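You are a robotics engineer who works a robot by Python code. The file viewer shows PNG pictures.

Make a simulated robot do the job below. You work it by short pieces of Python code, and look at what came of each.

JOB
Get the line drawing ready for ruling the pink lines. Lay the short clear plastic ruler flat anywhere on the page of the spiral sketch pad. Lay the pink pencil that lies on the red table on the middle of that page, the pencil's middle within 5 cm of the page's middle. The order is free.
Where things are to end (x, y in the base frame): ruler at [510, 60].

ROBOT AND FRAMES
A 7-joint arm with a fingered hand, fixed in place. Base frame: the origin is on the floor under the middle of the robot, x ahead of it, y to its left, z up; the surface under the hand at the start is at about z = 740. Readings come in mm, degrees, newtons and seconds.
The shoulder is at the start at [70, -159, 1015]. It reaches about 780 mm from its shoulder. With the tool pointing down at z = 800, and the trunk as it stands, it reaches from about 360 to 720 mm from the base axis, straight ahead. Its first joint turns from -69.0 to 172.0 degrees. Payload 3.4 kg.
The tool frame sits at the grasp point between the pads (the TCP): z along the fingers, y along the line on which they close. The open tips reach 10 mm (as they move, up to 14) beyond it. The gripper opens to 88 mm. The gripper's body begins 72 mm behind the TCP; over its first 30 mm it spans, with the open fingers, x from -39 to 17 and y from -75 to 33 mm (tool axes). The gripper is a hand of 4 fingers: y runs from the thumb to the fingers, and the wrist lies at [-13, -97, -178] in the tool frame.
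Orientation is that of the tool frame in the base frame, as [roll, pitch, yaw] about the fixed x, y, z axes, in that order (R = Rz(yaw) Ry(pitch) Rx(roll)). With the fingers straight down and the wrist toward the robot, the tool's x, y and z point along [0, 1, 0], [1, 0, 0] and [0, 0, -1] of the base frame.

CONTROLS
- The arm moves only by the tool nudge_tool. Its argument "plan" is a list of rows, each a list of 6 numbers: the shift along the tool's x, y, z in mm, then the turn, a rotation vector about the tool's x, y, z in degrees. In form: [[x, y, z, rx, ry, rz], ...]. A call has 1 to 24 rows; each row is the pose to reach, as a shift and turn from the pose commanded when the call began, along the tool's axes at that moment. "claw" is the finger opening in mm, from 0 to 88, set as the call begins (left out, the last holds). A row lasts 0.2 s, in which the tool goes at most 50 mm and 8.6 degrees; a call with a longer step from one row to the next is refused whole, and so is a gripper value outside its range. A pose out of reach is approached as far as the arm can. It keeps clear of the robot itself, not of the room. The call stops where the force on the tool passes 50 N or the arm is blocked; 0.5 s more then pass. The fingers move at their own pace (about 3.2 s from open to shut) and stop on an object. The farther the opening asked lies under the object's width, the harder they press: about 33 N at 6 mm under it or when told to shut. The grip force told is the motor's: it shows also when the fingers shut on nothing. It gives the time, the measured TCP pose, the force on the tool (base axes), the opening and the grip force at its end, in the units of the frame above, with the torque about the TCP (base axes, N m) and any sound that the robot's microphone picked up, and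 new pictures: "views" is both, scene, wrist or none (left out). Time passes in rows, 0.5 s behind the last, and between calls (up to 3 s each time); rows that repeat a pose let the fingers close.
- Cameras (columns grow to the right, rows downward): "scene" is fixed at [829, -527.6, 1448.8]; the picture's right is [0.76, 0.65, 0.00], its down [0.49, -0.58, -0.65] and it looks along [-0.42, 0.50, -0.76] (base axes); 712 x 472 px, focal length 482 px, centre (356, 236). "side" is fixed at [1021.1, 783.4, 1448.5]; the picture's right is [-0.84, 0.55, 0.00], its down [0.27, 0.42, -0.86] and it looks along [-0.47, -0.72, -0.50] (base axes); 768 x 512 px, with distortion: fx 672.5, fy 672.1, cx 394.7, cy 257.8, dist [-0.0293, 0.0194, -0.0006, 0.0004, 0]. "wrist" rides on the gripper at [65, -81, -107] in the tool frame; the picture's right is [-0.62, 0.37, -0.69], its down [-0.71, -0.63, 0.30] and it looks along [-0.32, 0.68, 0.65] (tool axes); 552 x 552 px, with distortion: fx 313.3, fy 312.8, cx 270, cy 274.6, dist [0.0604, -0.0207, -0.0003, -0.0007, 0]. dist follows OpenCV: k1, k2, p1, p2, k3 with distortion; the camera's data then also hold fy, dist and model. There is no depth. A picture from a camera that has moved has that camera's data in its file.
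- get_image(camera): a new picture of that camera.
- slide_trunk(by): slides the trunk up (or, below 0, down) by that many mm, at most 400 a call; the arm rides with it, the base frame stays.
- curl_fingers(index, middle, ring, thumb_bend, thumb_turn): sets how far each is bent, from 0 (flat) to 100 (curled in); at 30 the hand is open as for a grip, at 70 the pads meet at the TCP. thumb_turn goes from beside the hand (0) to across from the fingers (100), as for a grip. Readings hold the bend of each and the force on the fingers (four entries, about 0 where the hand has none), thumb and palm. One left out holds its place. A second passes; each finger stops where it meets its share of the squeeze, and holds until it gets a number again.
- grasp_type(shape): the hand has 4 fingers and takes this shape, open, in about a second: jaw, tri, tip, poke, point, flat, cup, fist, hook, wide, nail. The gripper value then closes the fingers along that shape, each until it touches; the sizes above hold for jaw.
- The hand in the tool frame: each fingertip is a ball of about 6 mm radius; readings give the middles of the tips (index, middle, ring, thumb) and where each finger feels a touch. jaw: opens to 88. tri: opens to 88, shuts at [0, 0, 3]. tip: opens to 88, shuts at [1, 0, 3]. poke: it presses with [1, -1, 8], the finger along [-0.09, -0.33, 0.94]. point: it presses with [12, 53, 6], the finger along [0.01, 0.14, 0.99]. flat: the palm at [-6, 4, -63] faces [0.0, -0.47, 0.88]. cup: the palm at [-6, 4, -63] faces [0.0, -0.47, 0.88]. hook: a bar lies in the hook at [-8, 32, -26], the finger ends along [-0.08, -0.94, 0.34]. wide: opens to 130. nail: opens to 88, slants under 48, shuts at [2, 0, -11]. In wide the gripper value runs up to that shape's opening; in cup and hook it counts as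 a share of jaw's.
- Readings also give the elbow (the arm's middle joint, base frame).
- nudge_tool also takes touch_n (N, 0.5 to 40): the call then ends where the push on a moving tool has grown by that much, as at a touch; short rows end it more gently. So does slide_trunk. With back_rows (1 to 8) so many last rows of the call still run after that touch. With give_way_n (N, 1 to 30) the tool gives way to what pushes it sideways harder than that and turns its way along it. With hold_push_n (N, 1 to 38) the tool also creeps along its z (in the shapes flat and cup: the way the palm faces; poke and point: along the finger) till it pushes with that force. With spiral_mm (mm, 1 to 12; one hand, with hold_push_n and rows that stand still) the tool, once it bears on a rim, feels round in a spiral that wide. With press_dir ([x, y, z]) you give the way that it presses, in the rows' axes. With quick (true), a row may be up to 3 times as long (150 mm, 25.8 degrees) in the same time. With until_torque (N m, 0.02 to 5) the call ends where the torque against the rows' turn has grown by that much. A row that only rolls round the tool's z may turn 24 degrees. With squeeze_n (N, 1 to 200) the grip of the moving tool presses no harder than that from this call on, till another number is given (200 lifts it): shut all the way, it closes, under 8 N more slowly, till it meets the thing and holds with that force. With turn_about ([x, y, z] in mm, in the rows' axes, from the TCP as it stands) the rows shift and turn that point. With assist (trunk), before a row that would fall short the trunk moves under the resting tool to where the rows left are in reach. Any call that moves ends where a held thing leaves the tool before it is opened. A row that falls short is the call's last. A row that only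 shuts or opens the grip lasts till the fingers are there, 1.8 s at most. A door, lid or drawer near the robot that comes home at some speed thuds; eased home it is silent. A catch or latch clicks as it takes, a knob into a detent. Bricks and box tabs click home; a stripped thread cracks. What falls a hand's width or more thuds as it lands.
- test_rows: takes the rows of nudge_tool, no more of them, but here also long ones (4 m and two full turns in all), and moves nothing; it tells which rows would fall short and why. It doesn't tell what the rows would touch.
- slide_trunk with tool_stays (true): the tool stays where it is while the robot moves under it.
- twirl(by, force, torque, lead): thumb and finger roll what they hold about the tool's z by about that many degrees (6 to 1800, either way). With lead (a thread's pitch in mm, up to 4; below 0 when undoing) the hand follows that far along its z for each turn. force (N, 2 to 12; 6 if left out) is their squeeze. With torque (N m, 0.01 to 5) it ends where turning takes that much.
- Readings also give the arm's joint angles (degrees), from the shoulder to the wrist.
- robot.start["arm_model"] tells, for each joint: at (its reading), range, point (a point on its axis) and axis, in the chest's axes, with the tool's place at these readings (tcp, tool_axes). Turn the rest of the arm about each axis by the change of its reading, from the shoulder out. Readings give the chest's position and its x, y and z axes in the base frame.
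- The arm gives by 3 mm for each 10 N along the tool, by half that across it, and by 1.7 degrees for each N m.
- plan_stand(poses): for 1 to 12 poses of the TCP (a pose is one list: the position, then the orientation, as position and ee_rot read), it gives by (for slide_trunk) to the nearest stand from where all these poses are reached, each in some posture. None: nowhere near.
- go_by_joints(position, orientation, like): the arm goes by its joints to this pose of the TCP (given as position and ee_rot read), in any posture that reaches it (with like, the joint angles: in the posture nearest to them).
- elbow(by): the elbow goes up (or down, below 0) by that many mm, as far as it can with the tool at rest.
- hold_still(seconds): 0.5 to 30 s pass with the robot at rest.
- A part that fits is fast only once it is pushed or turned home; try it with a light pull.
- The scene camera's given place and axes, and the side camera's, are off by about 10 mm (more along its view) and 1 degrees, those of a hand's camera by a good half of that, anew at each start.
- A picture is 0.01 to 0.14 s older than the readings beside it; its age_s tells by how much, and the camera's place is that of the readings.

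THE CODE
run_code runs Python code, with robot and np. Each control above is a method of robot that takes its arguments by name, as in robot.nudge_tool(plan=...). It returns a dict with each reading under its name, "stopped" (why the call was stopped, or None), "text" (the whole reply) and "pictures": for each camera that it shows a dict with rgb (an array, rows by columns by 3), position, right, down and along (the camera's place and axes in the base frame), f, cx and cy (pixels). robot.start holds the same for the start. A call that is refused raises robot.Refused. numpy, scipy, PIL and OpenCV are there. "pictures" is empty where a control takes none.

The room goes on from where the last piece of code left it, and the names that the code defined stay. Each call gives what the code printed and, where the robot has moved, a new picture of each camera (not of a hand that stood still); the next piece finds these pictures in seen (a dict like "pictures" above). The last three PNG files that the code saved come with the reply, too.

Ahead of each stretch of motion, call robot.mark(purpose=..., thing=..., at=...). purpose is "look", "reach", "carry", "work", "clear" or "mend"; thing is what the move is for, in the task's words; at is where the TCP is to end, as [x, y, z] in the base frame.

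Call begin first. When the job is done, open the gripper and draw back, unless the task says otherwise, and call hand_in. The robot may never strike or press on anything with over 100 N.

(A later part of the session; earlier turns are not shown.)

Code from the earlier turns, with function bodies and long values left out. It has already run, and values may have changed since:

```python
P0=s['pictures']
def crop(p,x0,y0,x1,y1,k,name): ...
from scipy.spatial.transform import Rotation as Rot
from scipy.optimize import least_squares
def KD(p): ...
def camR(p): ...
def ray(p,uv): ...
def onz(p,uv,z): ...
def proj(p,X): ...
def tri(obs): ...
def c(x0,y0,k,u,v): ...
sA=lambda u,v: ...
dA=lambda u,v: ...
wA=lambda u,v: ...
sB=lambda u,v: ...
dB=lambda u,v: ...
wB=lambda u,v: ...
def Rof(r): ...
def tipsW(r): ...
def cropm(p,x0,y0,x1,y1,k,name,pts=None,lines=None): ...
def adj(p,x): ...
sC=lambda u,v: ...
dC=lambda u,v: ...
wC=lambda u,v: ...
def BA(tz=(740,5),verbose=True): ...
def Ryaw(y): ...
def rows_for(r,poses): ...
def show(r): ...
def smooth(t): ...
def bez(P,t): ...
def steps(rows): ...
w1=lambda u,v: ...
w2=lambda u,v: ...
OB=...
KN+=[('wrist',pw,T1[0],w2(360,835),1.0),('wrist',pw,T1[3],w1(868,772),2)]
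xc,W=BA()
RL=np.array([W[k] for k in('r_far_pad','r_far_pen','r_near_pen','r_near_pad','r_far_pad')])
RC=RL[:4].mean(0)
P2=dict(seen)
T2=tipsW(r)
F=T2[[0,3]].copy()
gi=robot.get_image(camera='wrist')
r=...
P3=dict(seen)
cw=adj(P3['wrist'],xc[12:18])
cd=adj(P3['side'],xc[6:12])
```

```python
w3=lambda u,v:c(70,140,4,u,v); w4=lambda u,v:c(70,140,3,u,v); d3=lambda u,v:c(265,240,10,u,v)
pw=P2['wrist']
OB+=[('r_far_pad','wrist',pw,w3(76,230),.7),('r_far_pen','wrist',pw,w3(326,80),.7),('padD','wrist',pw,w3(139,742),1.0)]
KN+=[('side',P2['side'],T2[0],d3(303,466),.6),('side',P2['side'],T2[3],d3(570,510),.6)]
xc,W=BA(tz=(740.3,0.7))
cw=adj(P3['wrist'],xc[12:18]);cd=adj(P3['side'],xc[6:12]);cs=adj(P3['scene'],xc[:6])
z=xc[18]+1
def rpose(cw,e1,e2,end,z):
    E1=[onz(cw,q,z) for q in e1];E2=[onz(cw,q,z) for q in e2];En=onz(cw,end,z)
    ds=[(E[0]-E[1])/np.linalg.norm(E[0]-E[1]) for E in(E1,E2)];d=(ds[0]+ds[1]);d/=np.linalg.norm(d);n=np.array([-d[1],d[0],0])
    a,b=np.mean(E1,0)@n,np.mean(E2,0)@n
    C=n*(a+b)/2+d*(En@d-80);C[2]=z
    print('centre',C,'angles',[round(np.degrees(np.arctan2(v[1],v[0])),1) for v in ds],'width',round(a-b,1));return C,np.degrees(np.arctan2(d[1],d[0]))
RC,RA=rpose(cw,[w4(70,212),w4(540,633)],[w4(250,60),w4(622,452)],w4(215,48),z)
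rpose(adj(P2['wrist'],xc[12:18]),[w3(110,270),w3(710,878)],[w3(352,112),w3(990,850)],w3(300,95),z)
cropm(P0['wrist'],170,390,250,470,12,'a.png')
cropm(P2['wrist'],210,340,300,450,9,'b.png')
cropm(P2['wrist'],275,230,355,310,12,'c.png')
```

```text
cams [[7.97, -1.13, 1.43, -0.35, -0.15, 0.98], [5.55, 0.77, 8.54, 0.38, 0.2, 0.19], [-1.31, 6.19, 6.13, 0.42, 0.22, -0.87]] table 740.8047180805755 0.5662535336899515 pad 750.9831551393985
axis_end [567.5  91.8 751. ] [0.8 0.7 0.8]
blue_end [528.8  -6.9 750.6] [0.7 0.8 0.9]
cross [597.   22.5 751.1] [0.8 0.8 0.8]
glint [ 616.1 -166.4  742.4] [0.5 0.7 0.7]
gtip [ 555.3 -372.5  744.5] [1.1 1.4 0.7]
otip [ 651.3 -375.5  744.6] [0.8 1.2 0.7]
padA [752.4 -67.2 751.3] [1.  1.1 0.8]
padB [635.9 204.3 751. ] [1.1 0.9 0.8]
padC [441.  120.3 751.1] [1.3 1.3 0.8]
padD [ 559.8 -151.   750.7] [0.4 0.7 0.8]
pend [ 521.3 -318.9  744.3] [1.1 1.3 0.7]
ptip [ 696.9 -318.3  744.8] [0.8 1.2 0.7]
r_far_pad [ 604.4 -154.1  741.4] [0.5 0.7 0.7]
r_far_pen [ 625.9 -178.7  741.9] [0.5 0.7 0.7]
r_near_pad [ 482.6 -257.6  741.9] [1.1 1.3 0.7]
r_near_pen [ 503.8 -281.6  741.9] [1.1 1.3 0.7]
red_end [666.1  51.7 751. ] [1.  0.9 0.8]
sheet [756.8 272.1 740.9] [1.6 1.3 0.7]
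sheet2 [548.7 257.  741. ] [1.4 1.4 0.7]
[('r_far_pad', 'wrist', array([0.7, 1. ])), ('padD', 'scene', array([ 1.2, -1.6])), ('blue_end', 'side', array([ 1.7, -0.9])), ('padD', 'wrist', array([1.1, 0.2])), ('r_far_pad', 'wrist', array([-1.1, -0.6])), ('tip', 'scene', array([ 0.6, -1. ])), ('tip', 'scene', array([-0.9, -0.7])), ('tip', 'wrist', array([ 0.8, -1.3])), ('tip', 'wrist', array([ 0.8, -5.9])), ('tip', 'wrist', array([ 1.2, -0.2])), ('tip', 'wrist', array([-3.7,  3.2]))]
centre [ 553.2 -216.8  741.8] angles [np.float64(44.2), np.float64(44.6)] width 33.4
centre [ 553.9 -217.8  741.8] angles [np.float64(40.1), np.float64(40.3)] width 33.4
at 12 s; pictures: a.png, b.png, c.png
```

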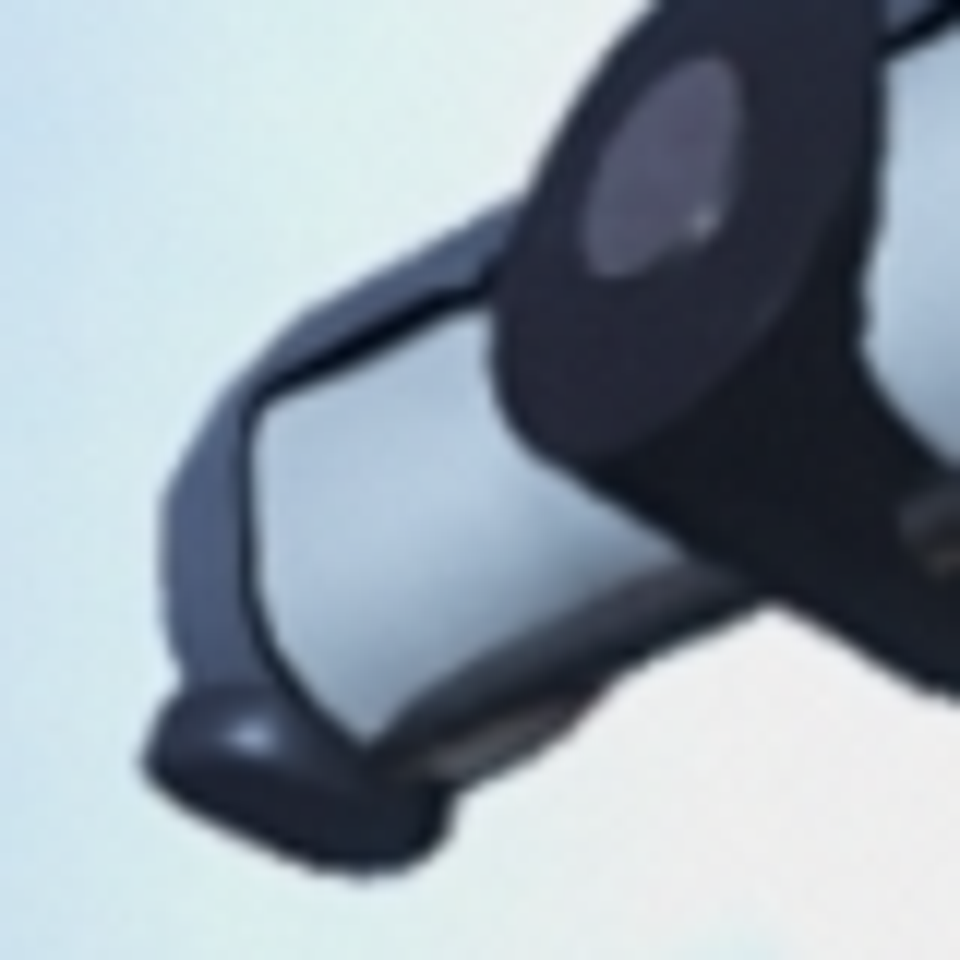

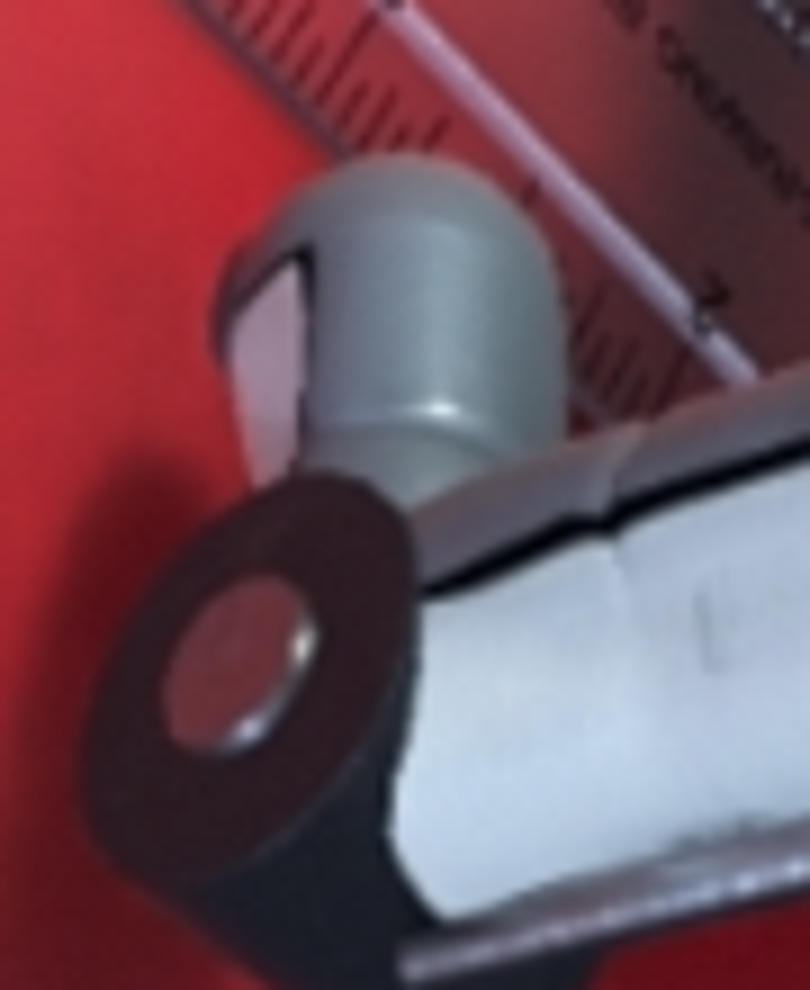

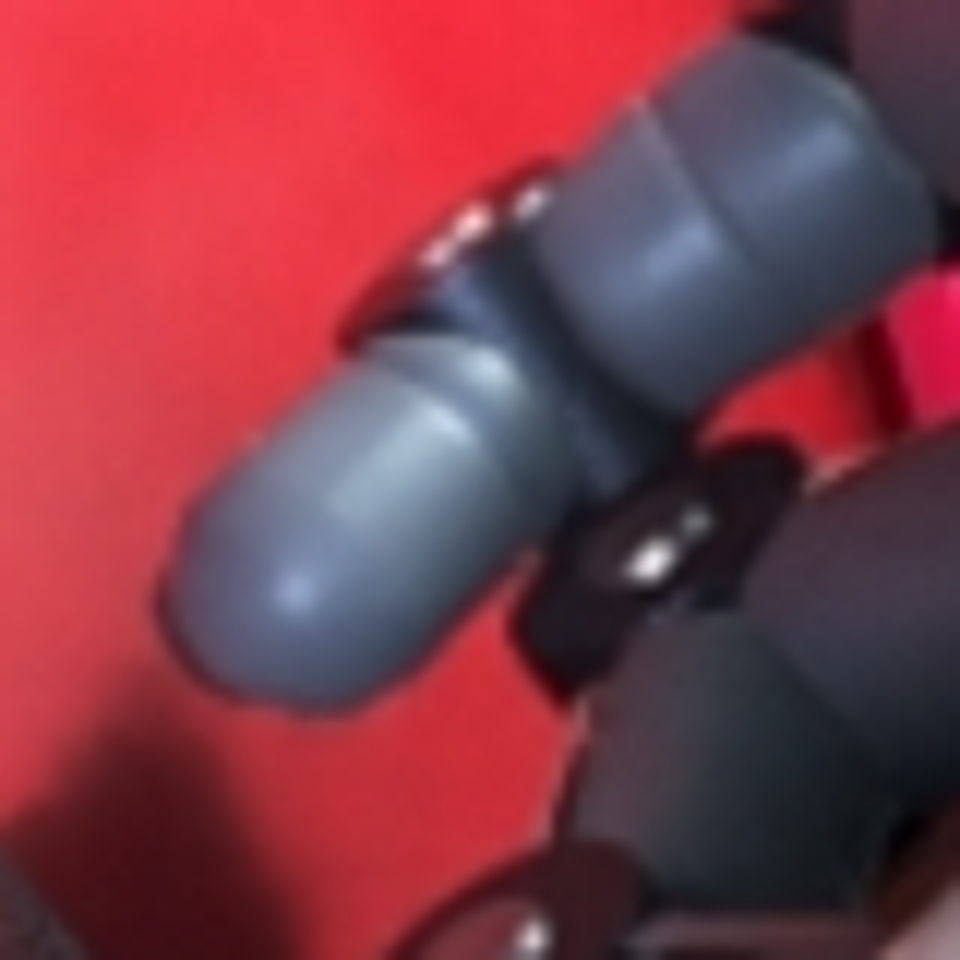

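```python
g=np.array([RC[0]-0.3,RC[1]-0.3,0])
robot.mark(purpose='mend',thing='short clear plastic ruler',at=[float(g[0]),float(g[1]),735.0])
poses=[(g+[0,0,z],Ryaw(y)) for z,y in [(740,40.4),(743,41),(744,42),(744,43),(743.5,44),(743,44.4),(742,44.4),(741,44.4)]]
r=robot.nudge_tool(plan=rows_for(r,poses),claw=43); show(r)
d=rows_for(r,[(g+[0,0,736],Ryaw(44.4))])[0];print(d)
r=robot.nudge_tool(plan=[[d[0],d[1],0,d[3],d[4],d[5]]]*7,hold_push_n=3.5); show(r); print(r['text'])
```

```text
{'stopped': None, 't': 13.3, 'position': [552.3, -216.1, 740.2], 'ee_rot': [-179.9, 0.0, 44.2], 'wrist_force': [0.8, 0.7, 0.4], 'grip_width': 44.1, 'grasp_force': 0.0, 'finger forces': [0.0, 0.0, 0.0, 0.0, 0.0, 0.1], 'fingertips': [[-0.8, 28.1, -11.7], [-6.6, -3.3, -39.7], [-21.1, -5.9, -47.6], [1.5, -27.9, -12.5]], 'joint angles': [124.8, 17.2, 15.6, 98.6, 78.7, 43.1, -55.1], 'elbow': [305.0, -233.9, 1148.1]}
tips [[571.3, -236.8, 751.9], [545.3, -218.4, 779.9], [533.1, -226.6, 787.8], [533.9, -195.1, 752.7]]
[-0.32629538661288093, 1.1372143983607355, 4.198021581403368, -0.09999989846083697, -0.00017453292519940784, -0.19999994923040873]
{'stopped': None, 't': 15.1, 'position': [552.3, -218.6, 735.7], 'ee_rot': [179.9, -0.1, 44.7], 'wrist_force': [-0.9, -0.9, 2.2], 'grip_width': 43.5, 'grasp_force': 0.1, 'finger forces': [3.6, 0.1, 0.0, 0.1, 0.5, 0.1], 'fingertips': [[-0.2, 26.6, -10.9], [-6.6, -3.3, -39.7], [-21.1, -5.9, -47.6], [0.2, -28.1, -11.9]], 'joint angles': [124.1, 17.3, 15.3, 98.4, 77.4, 42.5, -54.5], 'elbow': [307.1, -235.3, 1143.5]}
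tips [[570.8, -237.6, 746.6], [545.2, -220.9, 775.4], [533.0, -229.2, 783.3], [532.6, -198.5, 747.6]]
t: 15.1
position: [552.3, -218.6, 735.7]
ee_rot: [179.9, -0.1, 44.7]
wrist_force: [-0.9, -0.9, 2.2]
mean force: [-0.01, 0.13, 1.99]
moment: [-0.05, -0.05, 0.01]
grip_width: 43.5
grasp_force: 0.1
shape: nail
bend: [58.0, 93.0, 95.0, 38.0, 100.0]
finger forces: [3.6, 0.1, 0.0, 0.1, 0.5, 0.1]
fingertips: [[-0.2, 26.6, -10.9], [-6.6, -3.3, -39.7], [-21.1, -5.9, -47.6], [0.2, -28.1, -11.9]]
touch: [[3.1, 24.8, -3.8], -, -, [-3.2, -23.7, -4.0]]
joint angles: [124.1, 17.3, 15.3, 98.4, 77.4, 42.5, -54.5]
elbow: [307.1, -235.3, 1143.5]
joints allow a turn about the tool's z of: [110.0, -170.0]
trunk travel left (down, up): [-637.0, 203.0]
chest position: [0.8, -0.6, 1015.6]
chest axes: [[1.0, 0.0, -0.0002], [0.0, 1.0, 0.0009], [0.0002, -0.0009, 1.0]]
at 15 s; pictures: scene, wrist, side
```

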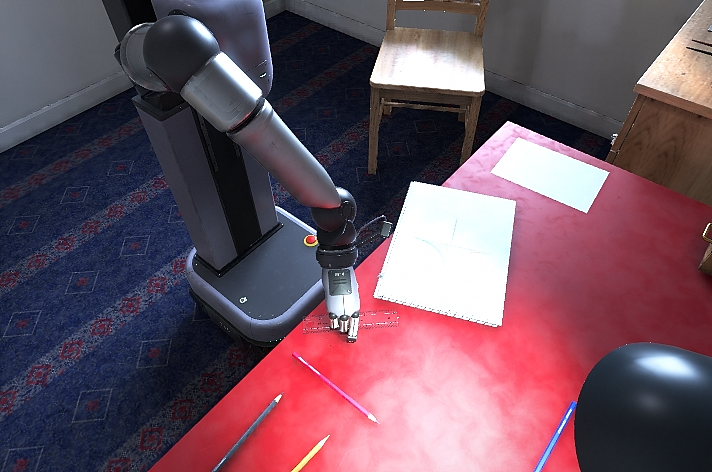

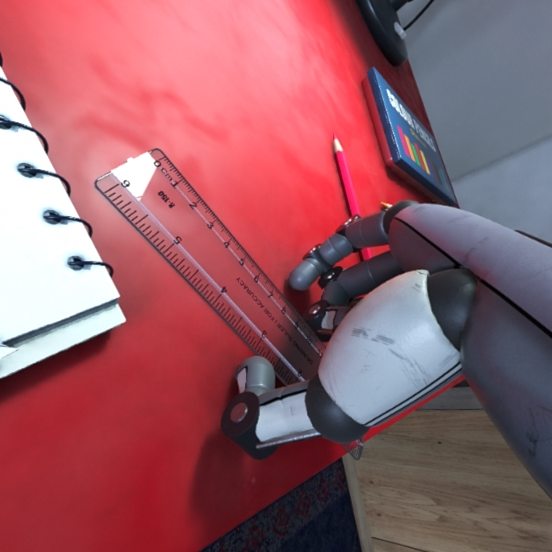

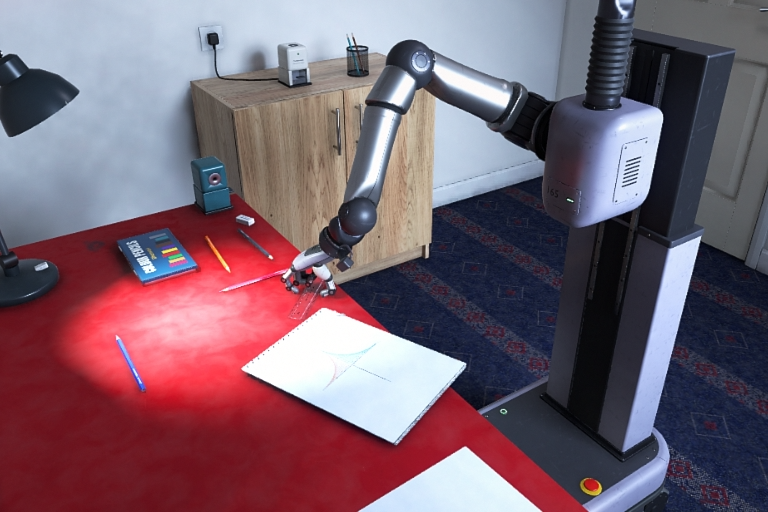

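```python
P4=dict(seen)
robot.mark(purpose='mend',thing='short clear plastic ruler',at=[552.3,-218.6,735.0])
r=robot.nudge_tool(plan=[[0,0,0,0,0,0]]*4,claw=0,squeeze_n=4,hold_push_n=4); print(r['text'])
```

```text
t: 17.3
position: [551.2, -218.0, 735.1]
ee_rot: [-180.0, 0.0, 44.9]
wrist_force: [0.2, -0.6, 4.0]
mean force: [-0.28, 0.59, 4.69]
moment: [0.01, 0.0, 0.01]
grip_width: 27.9
grasp_force: 4.2
shape: nail
bend: [71.0, 97.0, 99.0, 41.0, 100.0]
finger forces: [6.6, 0.1, 0.0, 0.1, 7.3, 0.1]
fingertips: [[1.8, 16.3, -10.5], [-7.2, -2.7, -45.1], [-21.3, -6.5, -50.8], [-0.1, -24.5, -10.9]]
touch: [[-0.3, 11.5, -5.8], -, -, [-2.2, -20.8, -4.9]]
joint angles: [124.1, 17.3, 15.4, 98.4, 77.6, 42.5, -54.7]
elbow: [307.1, -235.3, 1143.5]
joints allow a turn about the tool's z of: [110.0, -170.0]
trunk travel left (down, up): [-637.0, 203.0]
chest position: [0.9, 0.4, 1013.4]
chest axes: [[1.0, 0.0, -0.0002], [0.0, 1.0, 0.0008], [0.0002, -0.0008, 1.0]]
at 17 s; pictures: scene, wrist, side
```

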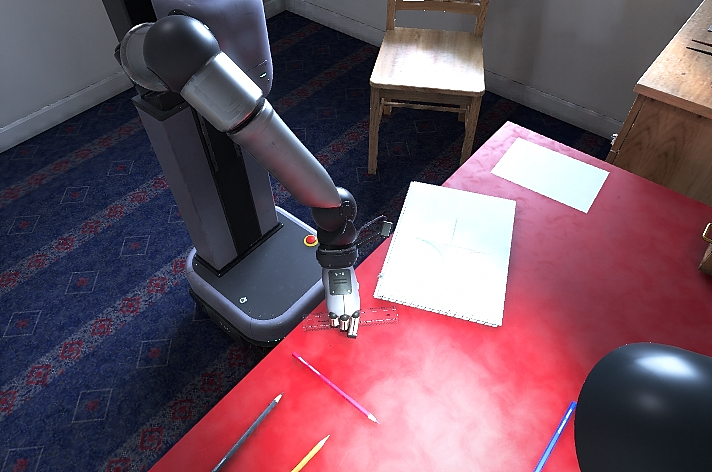

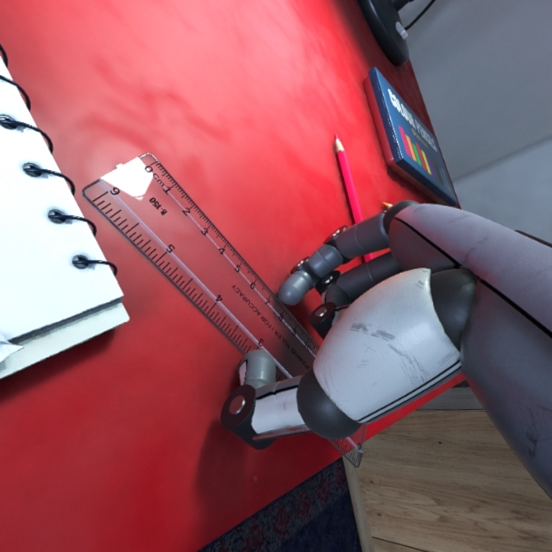

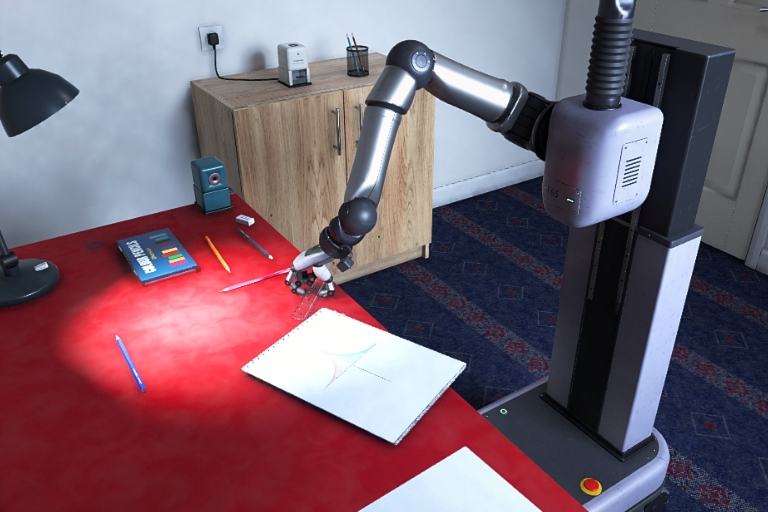

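```python
P5=dict(seen); r5=r
robot.mark(purpose='carry',thing='short clear plastic ruler',at=[551.2,-218.0,778.0])
r=robot.nudge_tool(plan=[[0,0,-z,0,0,0] for z in (3,8,15,23,31,38,43)]); print(r['text'])
```

```text
t: 19.3
position: [552.9, -216.7, 776.2]
ee_rot: [-180.0, 0.1, 44.9]
wrist_force: [1.0, 0.4, 0.8]
moment: [-0.01, 0.02, -0.04]
grip_width: 27.1
grasp_force: 4.1
shape: nail
bend: [71.0, 98.0, 100.0, 41.0, 100.0]
finger forces: [3.5, 0.0, 0.0, 0.0, 3.5, 0.0]
fingertips: [[1.8, 16.5, -10.7], [-6.5, -2.9, -45.4], [-21.1, -4.8, -51.9], [1.1, -24.8, -11.5]]
touch: [[-2.1, 12.3, -4.5], -, -, [-3.5, -21.0, -4.5]]
joint angles: [130.6, 18.8, 16.1, 100.6, 83.0, 44.5, -61.2]
elbow: [291.3, -238.5, 1168.8]
joints allow a turn about the tool's z of: [110.0, -180.0]
trunk travel left (down, up): [-637.0, 203.0]
chest position: [1.1, -1.4, 1014.9]
chest axes: [[1.0, 0.0, -0.0009], [0.0, 1.0, 0.001], [0.0009, -0.001, 1.0]]
at 19 s; pictures: scene, wrist, side
```

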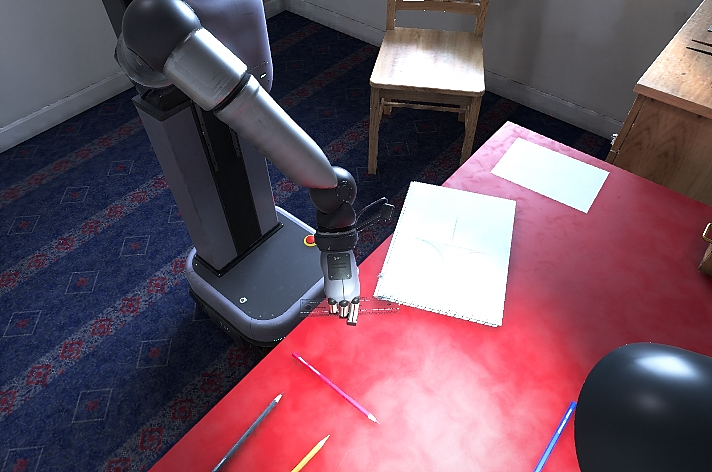

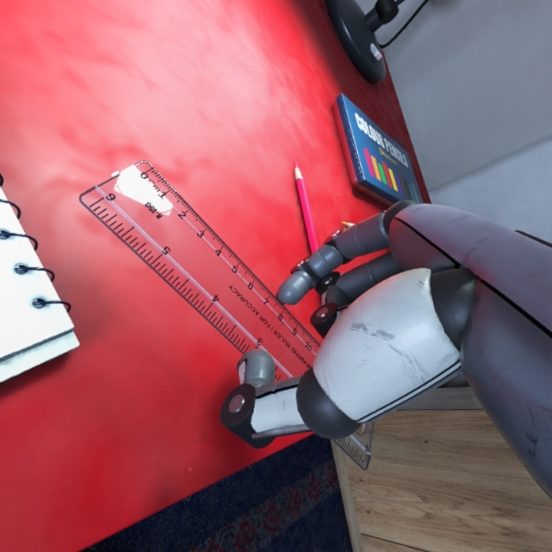

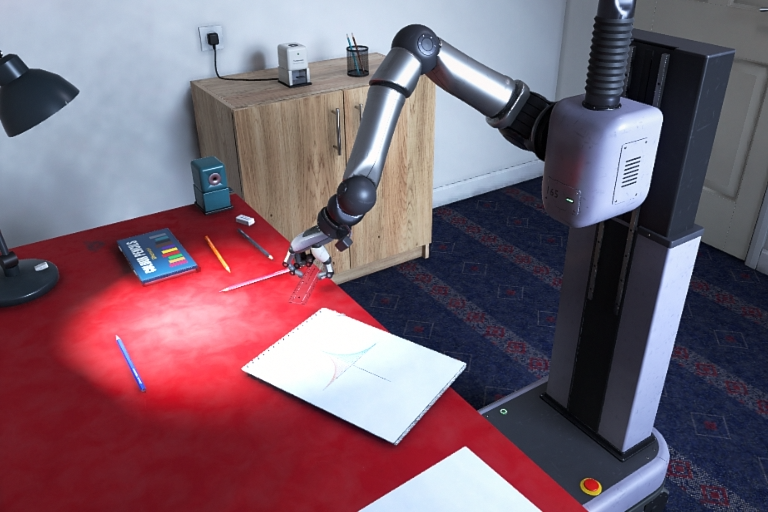

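```python
P6=dict(seen); r6=r
cropm(P6['wrist'],60,140,400,480,3,'a.png')
cropm(P6['scene'],290,270,410,340,9,'b.png')
cropm(P6['side'],265,225,355,325,10,'c.png')
```

```text
at 19 s; pictures: a.png, b.png, c.png
```

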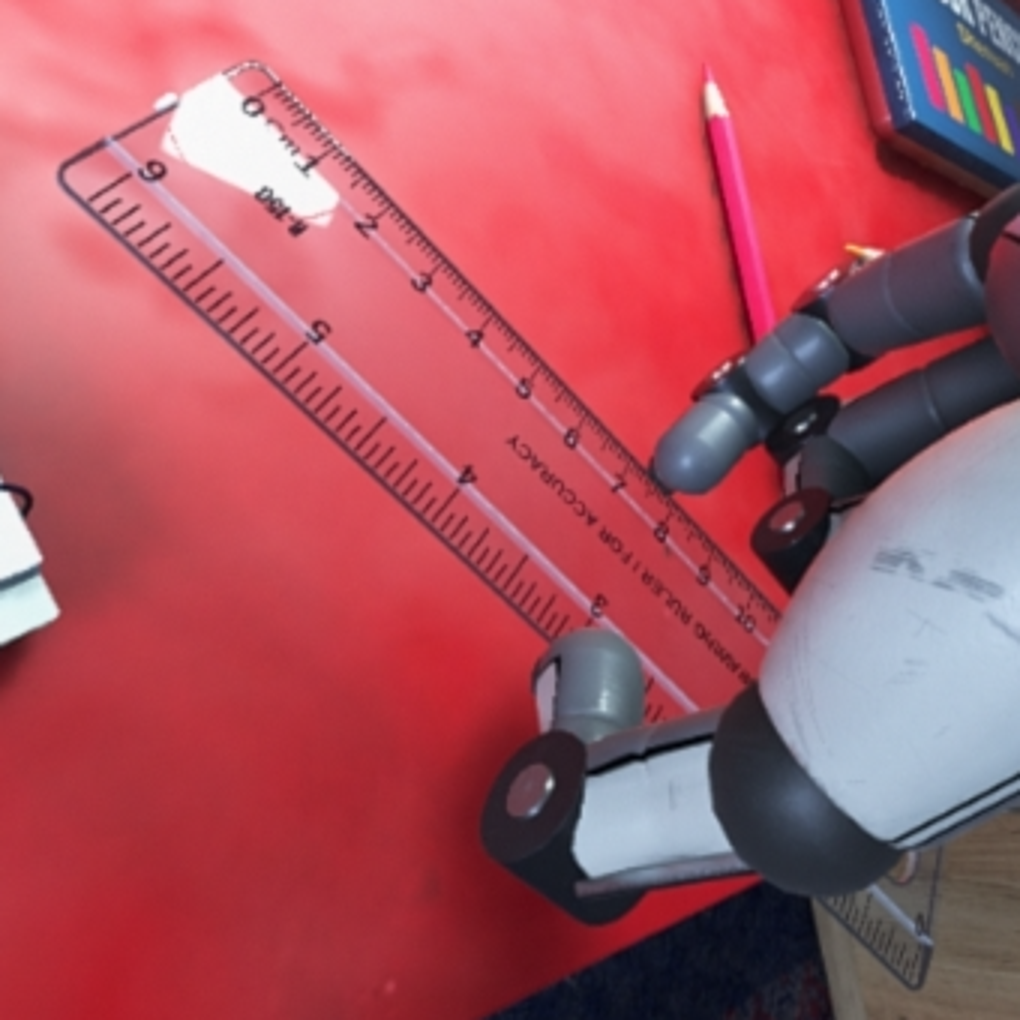

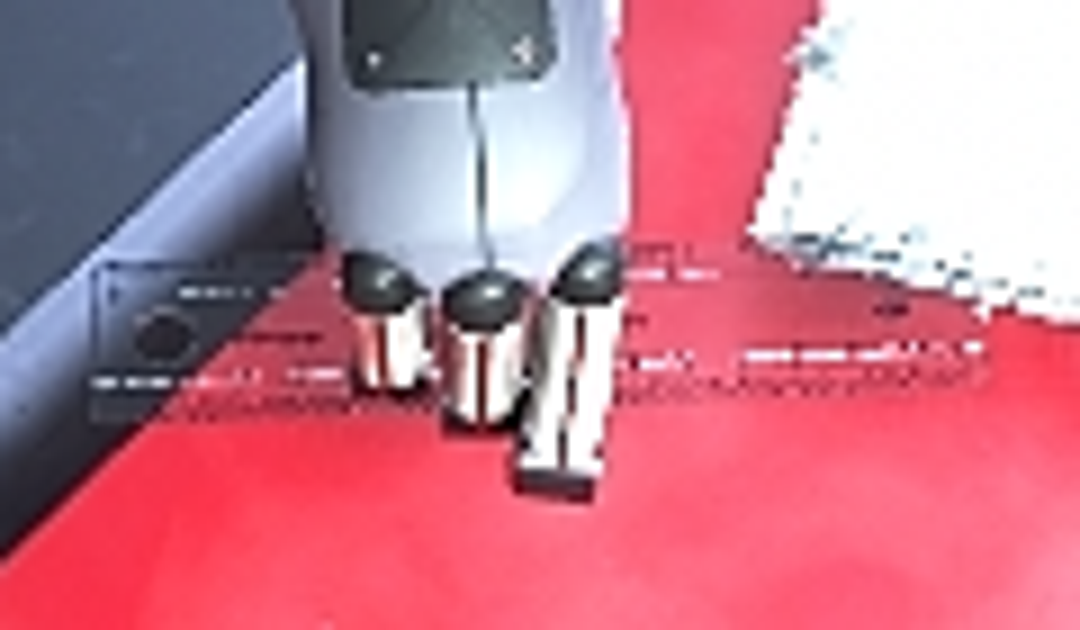

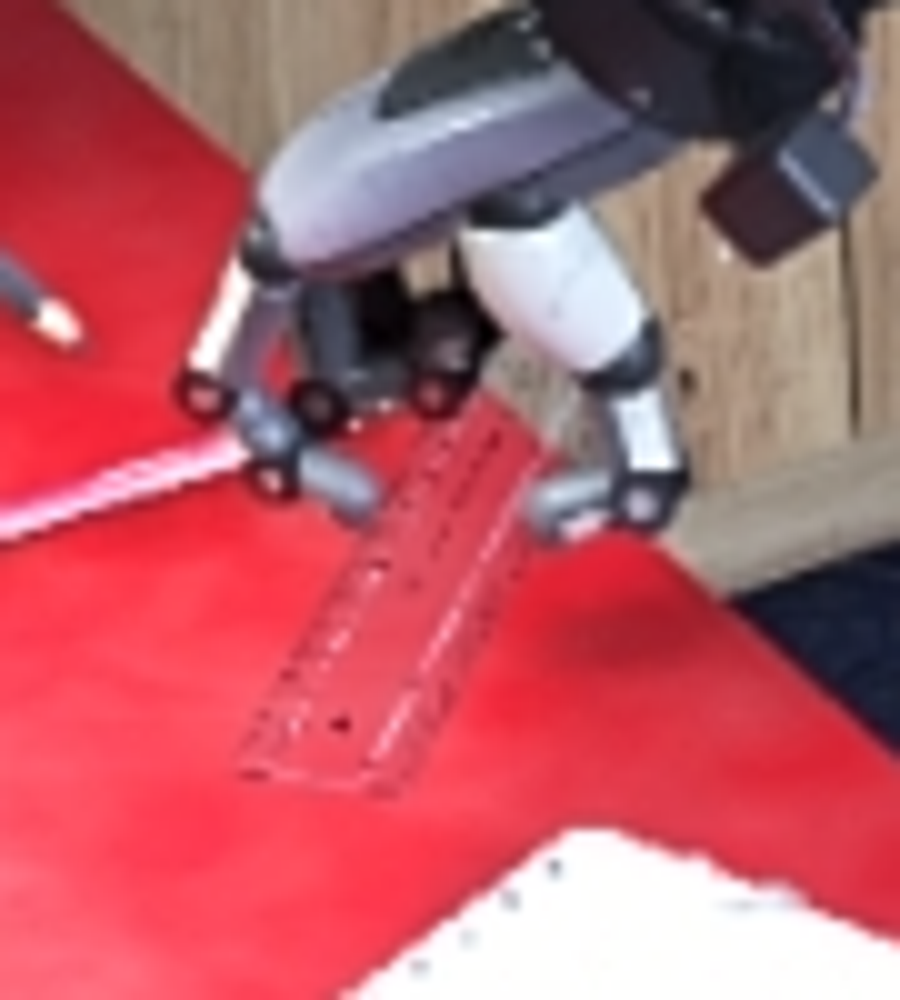

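```python
cw=adj(P6['wrist'],xc[12:18]);cd=adj(P6['side'],xc[6:12]);cs=adj(P6['scene'],xc[:6])
w=lambda u,v:c(60,140,3,u,v); s_=lambda u,v:c(290,270,9,u,v); d_=lambda u,v:c(265,225,10,u,v)
ob=[(cw,(80,-16.5),w(51,172)),(cw,(80,16.5),w(258,53)),(cw,(-80,-16.5),w(921,997)),(cs,(-80,-16.5),s_(95,263)),(cs,(-80,16.5),s_(88,420)),(cs,(80,16.5),s_(990,382)),(cd,(80,16.5),d_(232,773)),(cd,(80,-16.5),d_(397,800))]
p6=np.array(r6['position']);R6=Rof(r6)
def res(x):
    R=Rot.from_rotvec(np.radians(x[3:])).as_matrix()
    return np.concatenate([proj(cam,p6+R6@(x[:3]+R@np.array([a,b,0])))[0]-uv for cam,(a,b),uv in ob])
S=least_squares(res,[0,-4,-5,0,0,0]);print(S.x,S.fun); hx=S.x
PA,PB,PC,PD=[W['pad'+k] for k in 'ABCD'];PM=(PA+PB+PC+PD)/4
u=(PC-PD+PB-PA);u[2]=0;u/=np.linalg.norm(u);v=np.array([u[1],-u[0],0]);UA=np.degrees(np.arctan2(u[1],u[0]))
print(PM,UA,np.linalg.norm(PC-PD),np.linalg.norm(PA-PD))
for t in([510,60],[512,56]):
    e=np.array(t+[751])-PM;print(t,e@u,e@v)
```

```text
[ 0.9 -4.9 -5.5 -2.4 -4.3  0.5] [-0.8 -0.3  0.7  0.3  0.  -0.2 -0.7  0.2  0.1 -0.1 -0.2  0.8 -0.4 -0.4
  0.7 -0.3]
[597.3  26.6 751. ] 113.43527012617284 296.2549564626786 210.11552022522105
[510, 60] 65.34707724221218 -66.80065545971931
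[512, 56] 60.88161180670734 -66.55648657490492
at 19 s; pictures: none, as the robot has not moved
```

```python
from scipy.spatial.transform import Slerp
Rg=Ryaw(UA+0.5)@Rot.from_rotvec(np.radians([0,3.5,0])).as_matrix()
tgt=np.array([511.3,57.2,751.5]); gp=tgt-Rg@hx[:3]; print(gp)
robot.mark(purpose='carry',thing='short clear plastic ruler',at=[float(a) for a in gp])
p0=np.array(r['position']);g=gp+[0,0,12];N=18
sl=Slerp([0,1],Rot.from_matrix([Rof(r),Rg]))
poses=[(bez([p0,p0+[5,60,18],g+[8,-25,45],g],smooth(t)),sl(smooth(t)).as_matrix()) for t in np.arange(1,N+1)/N]
rows=rows_for(r,poses);print(steps(rows));tt=robot.test_rows(plan=rows)['text'];print(tt)
if tt.startswith('every'):
    r=robot.nudge_tool(plan=rows); print(r['text'])
```

```text
[516.   58.6 745.9]
(np.float64(29.484666957647725), np.float64(5.736084265949004))
every row is in reach
fingertips at the last pose, as now bent (base frame): [[531.0, 66.0, 768.0], [518.0, 48.0, 804.0], [522.0, 34.0, 809.0], [494.0, 48.0, 769.0]]
t: 23.3
position: [517.6, 58.7, 757.3]
ee_rot: [-179.8, -3.5, 113.9]
wrist_force: [0.7, -0.5, 0.5]
moment: [0.0, 0.01, 0.07]
grip_width: 27.1
grasp_force: 4.1
shape: nail
bend: [71.0, 98.0, 100.0, 41.0, 100.0]
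finger forces: [3.5, 0.0, 0.1, 0.1, 3.5, 0.0]
fingertips: [[1.8, 16.5, -10.7], [-6.5, -2.9, -45.4], [-21.1, -4.8, -51.9], [1.1, -24.8, -11.5]]
touch: [[-1.9, 12.9, -4.1], -, -, [-2.9, -20.2, -4.9]]
joint angles: [123.7, 3.6, 32.8, 101.1, 59.6, 19.0, -78.9]
elbow: [317.6, -158.1, 1149.6]
joints allow a turn about the tool's z of: [140.0, -120.0]
trunk travel left (down, up): [-637.0, 203.0]
chest position: [0.2, -1.0, 1014.8]
chest axes: [[1.0, 0.0, -0.0009], [0.0, 1.0, 0.0005], [0.0009, -0.0005, 1.0]]
at 23 s; pictures: scene, wrist, side
```

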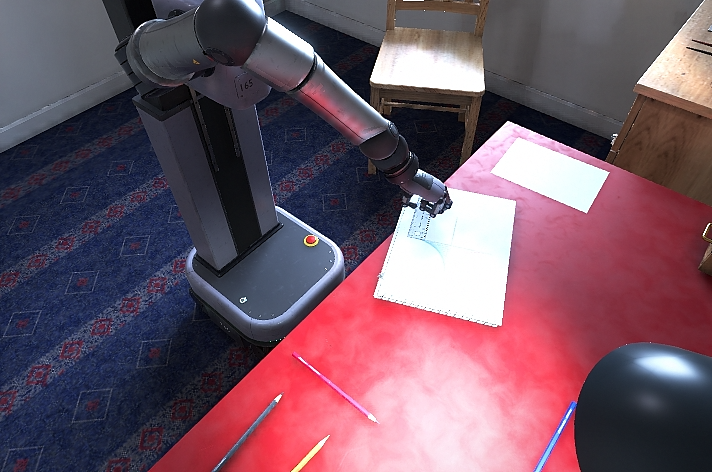

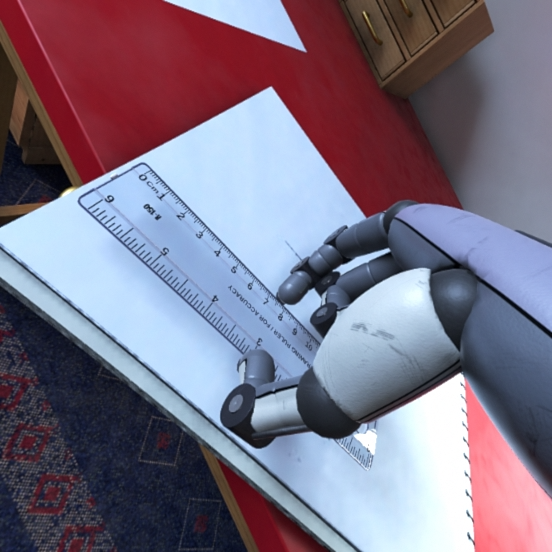

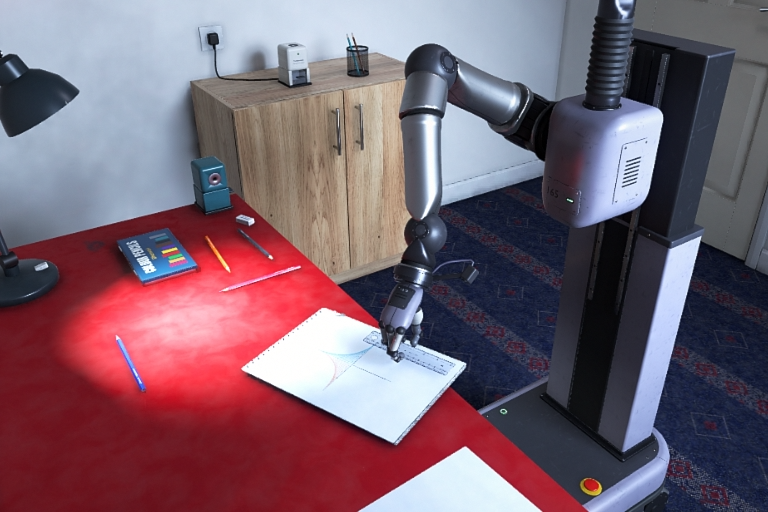

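```python
P7=dict(seen);r7=r
cw=adj(P7['wrist'],xc[12:18]);cd=adj(P7['side'],xc[6:12])
Rh=Rot.from_rotvec(np.radians(hx[3:])).as_matrix()
Q=np.array([np.array(r['position'])+Rof(r)@(hx[:3]+Rh@np.array([a,b,0])) for a,b in[(80,16.5),(80,-16.5),(-80,-16.5),(-80,16.5),(80,16.5)]]);print(Q,Q[:4].mean(0))
Q0=Q.copy();Q0[:,2]=751
seg=lambda a,b:np.linspace(a,b,20)
cropm(cw,0,60,400,500,2,'a.png',None,[Q0,seg(PC,PB),seg(PC,(PC+PD)/2)])
cropm(cd,340,300,480,400,7,'b.png',None,[Q0])
```

```text
[[496.4 137.3 762.4]
 [466.1 124.2 761.1]
 [529.5 -22.7 763.4]
 [559.7  -9.7 764.7]
 [496.4 137.3 762.4]] [512.9  57.3 762.9]
at 23 s; pictures: a.png, b.png
```

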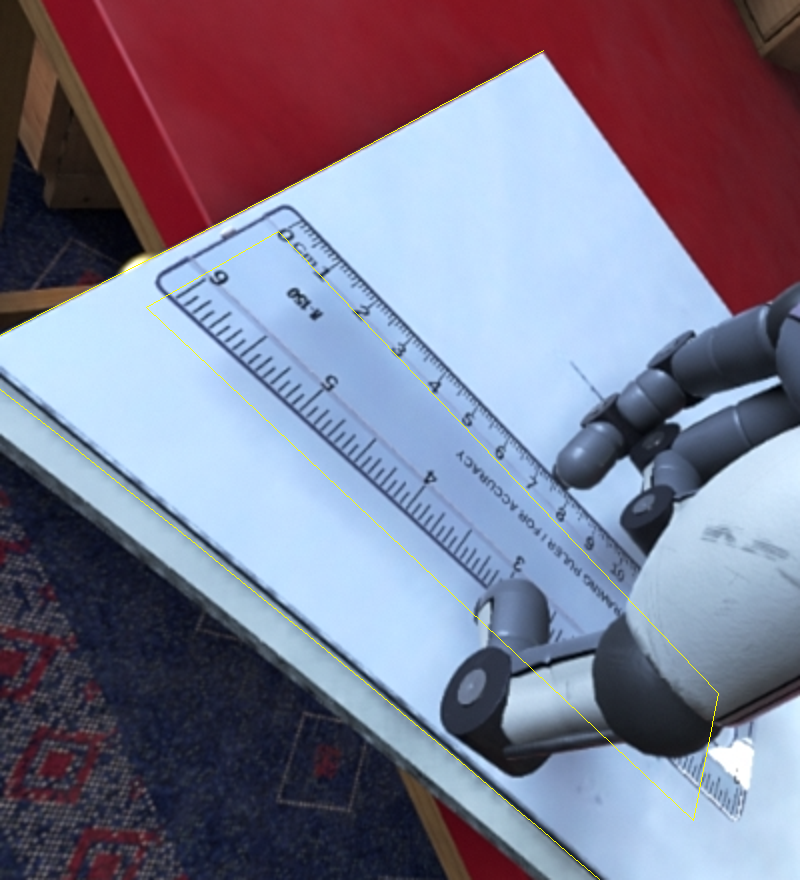

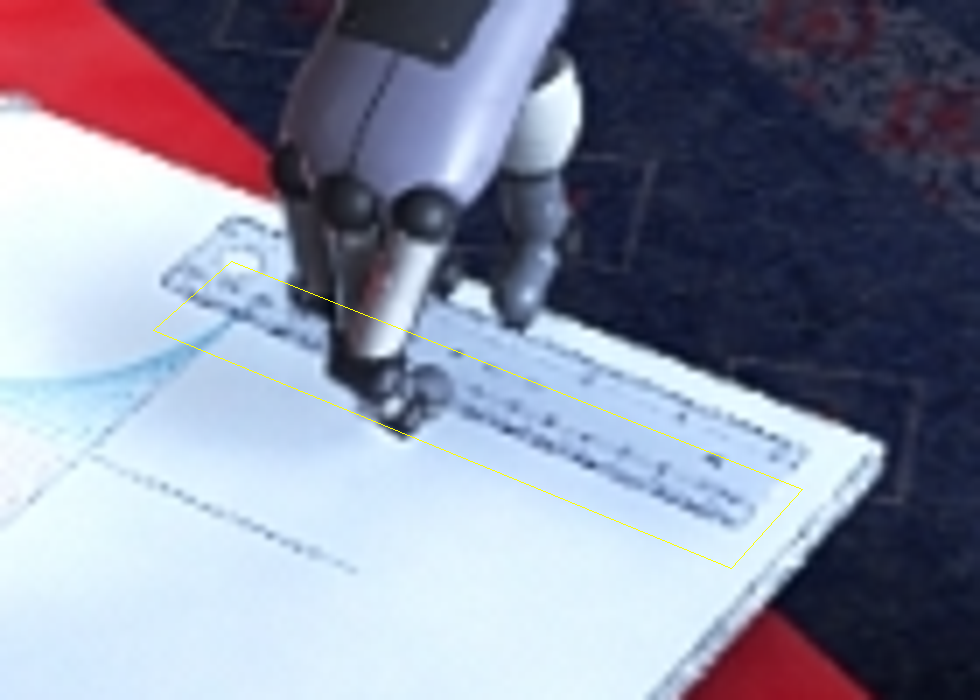

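```python
p0=np.array(r['position']);R0=Rof(r)
robot.mark(purpose='carry',thing='short clear plastic ruler',at=[516.3,58.7,745.5])
poses=[(p0+[-1.3,0,-z],R0) for z in (3.5,6.5,8.5,10,11,12,13,14,15)]
r=robot.nudge_tool(plan=rows_for(r,poses),touch_n=2); print(r['text'])
```

```text
t: 25.6
position: [515.5, 58.6, 745.6]
ee_rot: [-179.8, -3.5, 113.9]
wrist_force: [-0.6, 0.1, 0.9]
moment: [-0.01, -0.03, -0.05]
grip_width: 25.4
grasp_force: 3.8
shape: nail
bend: [71.0, 98.0, 100.0, 43.0, 100.0]
finger forces: [5.4, 0.1, 0.0, 0.0, 5.4, 0.1]
fingertips: [[1.8, 16.5, -10.7], [-6.5, -2.9, -45.4], [-21.1, -4.8, -51.9], [1.1, -24.8, -11.5]]
touch: [[-1.8, 13.9, -4.6], -, -, [-2.2, -21.5, -4.2]]
joint angles: [121.3, 4.3, 33.6, 100.7, 56.3, 20.4, -77.3]
elbow: [323.7, -163.9, 1139.6]
joints allow a turn about the tool's z of: [140.0, -120.0]
trunk travel left (down, up): [-637.0, 203.0]
chest position: [-0.0, -1.2, 1014.8]
chest axes: [[1.0, 0.0, -0.0006], [0.0, 1.0, 0.0007], [0.0006, -0.0007, 1.0]]
stopped in row 9: the force on the tool changed by as much as was asked; the commanded pose now lies on the row's line, as far along as the tool got
at 26 s; pictures: scene, wrist, side
```

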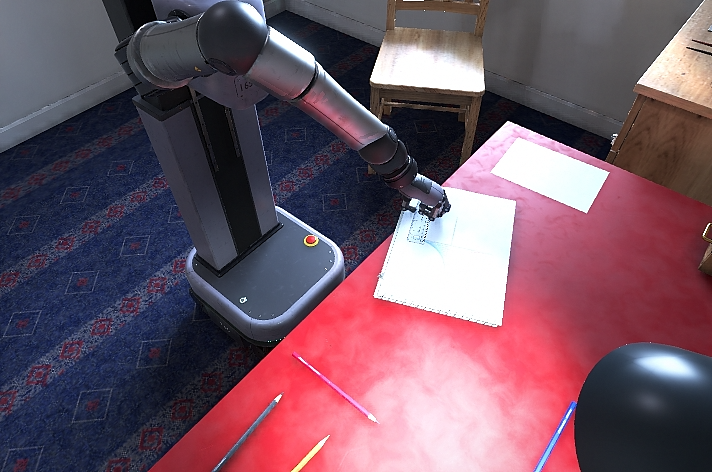

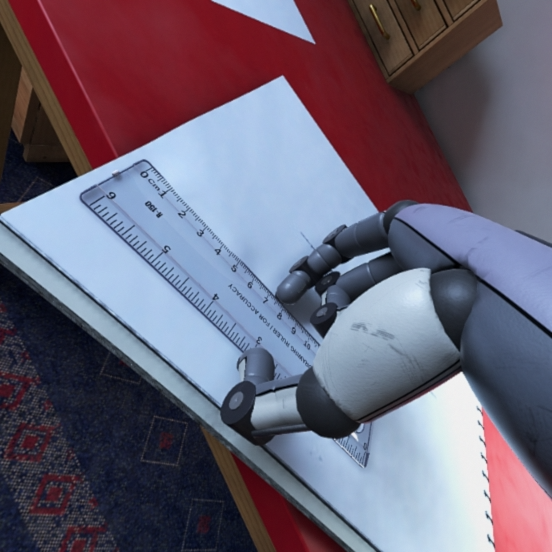

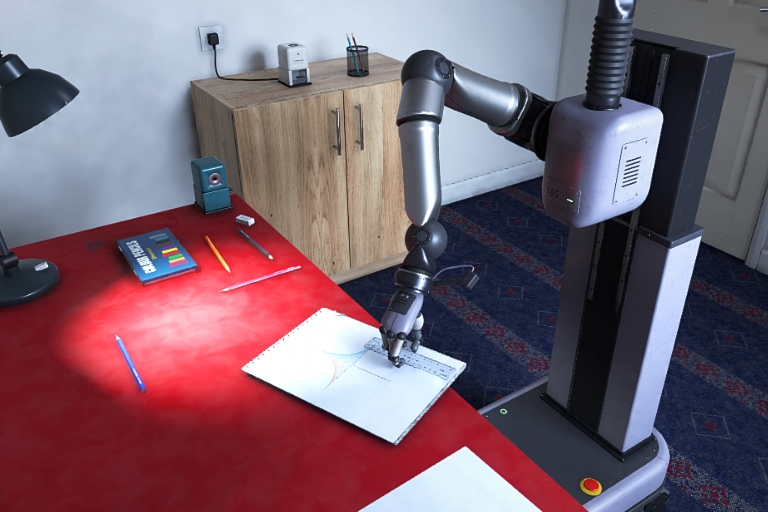

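```python
p0=np.array(r['position']);R0=Rof(r)
robot.mark(purpose='clear',thing='short clear plastic ruler',at=[float(p0[0]),float(p0[1]),780.0])
r=robot.nudge_tool(plan=rows_for(r,[(p0+[0,0,z],R0) for z in (0.4,0.8,1.2,2,7,19,34)]),claw=43); show(r)
if max(r['finger forces'])<0.6 and not r['stopped']:
    g=np.array([606,-318.6,775.])
    robot.mark(purpose='reach',thing='pink pencil',at=[606,-318.6,736.])
    p0=np.array(r['position']);N=21
    sl=Slerp([0,1],Rot.from_matrix([Rof(r),Ryaw(0.2)]))
    poses=[(bez([p0,p0+[15,-60,40],g+[-5,30,60],g],smooth(t)),sl(smooth(t)).as_matrix()) for t in np.arange(1,N+1)/N]
    rows=rows_for(r,poses);print(steps(rows));tt=robot.test_rows(plan=rows)['text'];print(tt)
    if tt.startswith('every'):
        r=robot.nudge_tool(plan=rows,claw=20); print(r['text'])
```

```text
{'stopped': None, 't': 28.2, 'position': [515.6, 58.1, 780.0], 'ee_rot': [-179.8, -3.5, 113.8], 'wrist_force': [0.9, -0.2, -0.1], 'grip_width': 42.7, 'grasp_force': 0.1, 'finger forces': [0.0, 0.1, 0.0, 0.0, 0.0, 0.1], 'fingertips': [[0.2, 27.2, -11.0], [-6.8, -3.2, -39.7], [-21.0, -6.0, -45.8], [0.6, -28.1, -11.1]], 'joint angles': [129.3, 1.3, 30.7, 102.5, 65.9, 15.5, -81.0], 'elbow': [301.5, -151.8, 1170.7]}
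tips [[540.7, 68.7, 790.9], [516.5, 48.4, 819.2], [519.8, 34.0, 824.5], [490.0, 46.7, 791.2]]
(np.float64(36.49931147619222), np.float64(8.111092490415235))
every row is in reach
fingertips at the last pose, as now bent (base frame): [[605.0, -346.0, 786.0], [598.0, -316.0, 815.0], [584.0, -313.0, 821.0], [605.0, -291.0, 786.0]]
t: 32.8
position: [603.6, -319.0, 774.1]
ee_rot: [-179.6, -0.2, 0.1]
wrist_force: [0.4, 0.4, 0.2]
moment: [-0.01, 0.01, -0.02]
grip_width: 19.8
grasp_force: 0.2
shape: nail
bend: [71.0, 93.0, 95.0, 50.0, 100.0]
finger forces: [0.0, 0.0, 0.0, 0.1, 0.0, 0.0]
fingertips: [[2.3, 15.8, -9.5], [-6.8, -3.2, -39.7], [-20.7, -6.4, -46.9], [0.7, -16.6, -10.8]]
joint angles: [112.1, 16.7, 15.9, 58.3, 114.2, 66.6, -65.3]
elbow: [331.7, -230.7, 1093.9]
joints allow a turn about the tool's z of: [20.0, -80.0]
trunk travel left (down, up): [-637.0, 203.0]
chest position: [0.3, -1.1, 1015.3]
chest axes: [[1.0, 0.0, -0.0011], [0.0, 1.0, 0.0012], [0.0011, -0.0012, 1.0]]
at 33 s; pictures: scene, wrist, side
```

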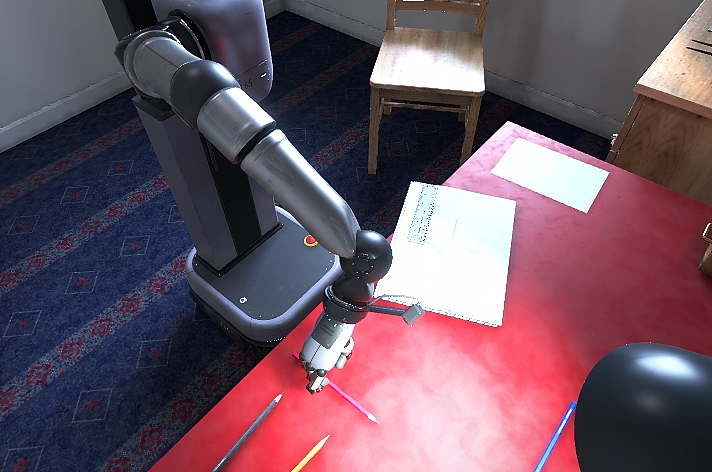

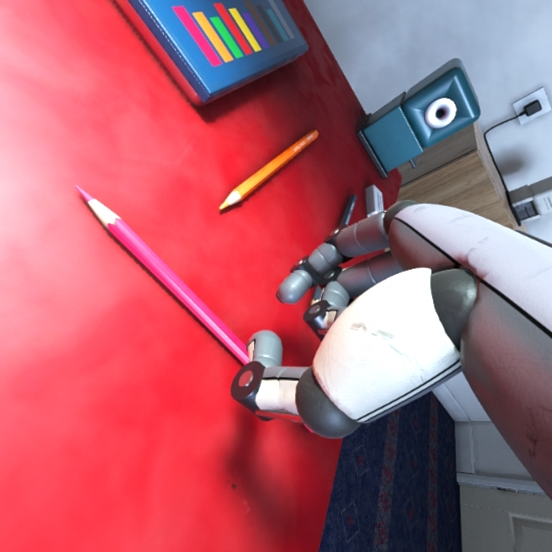

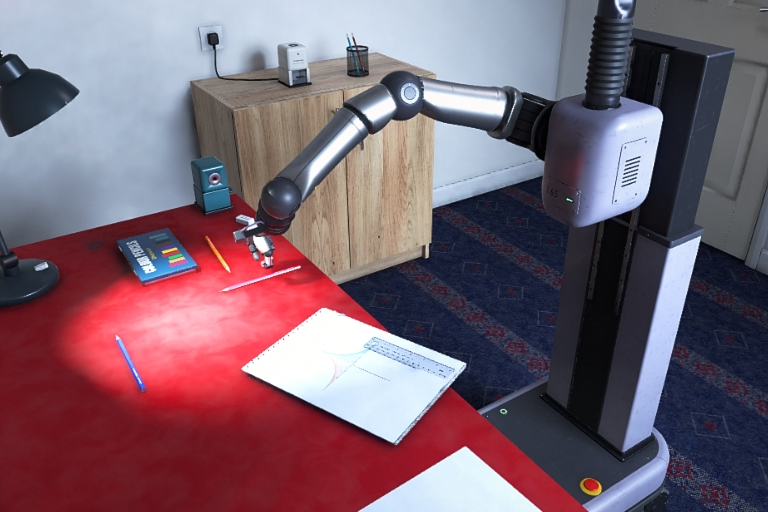

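```python
P8=dict(seen);r8=r
cw=adj(P8['wrist'],xc[12:18]);cd=adj(P8['side'],xc[6:12]);cs=adj(P8['scene'],xc[:6])
cropm(cw,60,170,320,400,4,'a.png',np.array([W['ptip'],W['otip']]),[seg(W['ptip'],W['pend'])])
cropm(cd,340,300,480,400,7,'b.png',None,[Q0])
for q in[(76,185.5),(113,223),(246,357)]: print(onz(cw,q,743.8))
```

```text
[ 696.1 -320.2  743.8]
[ 676.5 -319.9  743.8]
[ 585.  -319.7  743.8]
at 33 s; pictures: a.png, b.png
```

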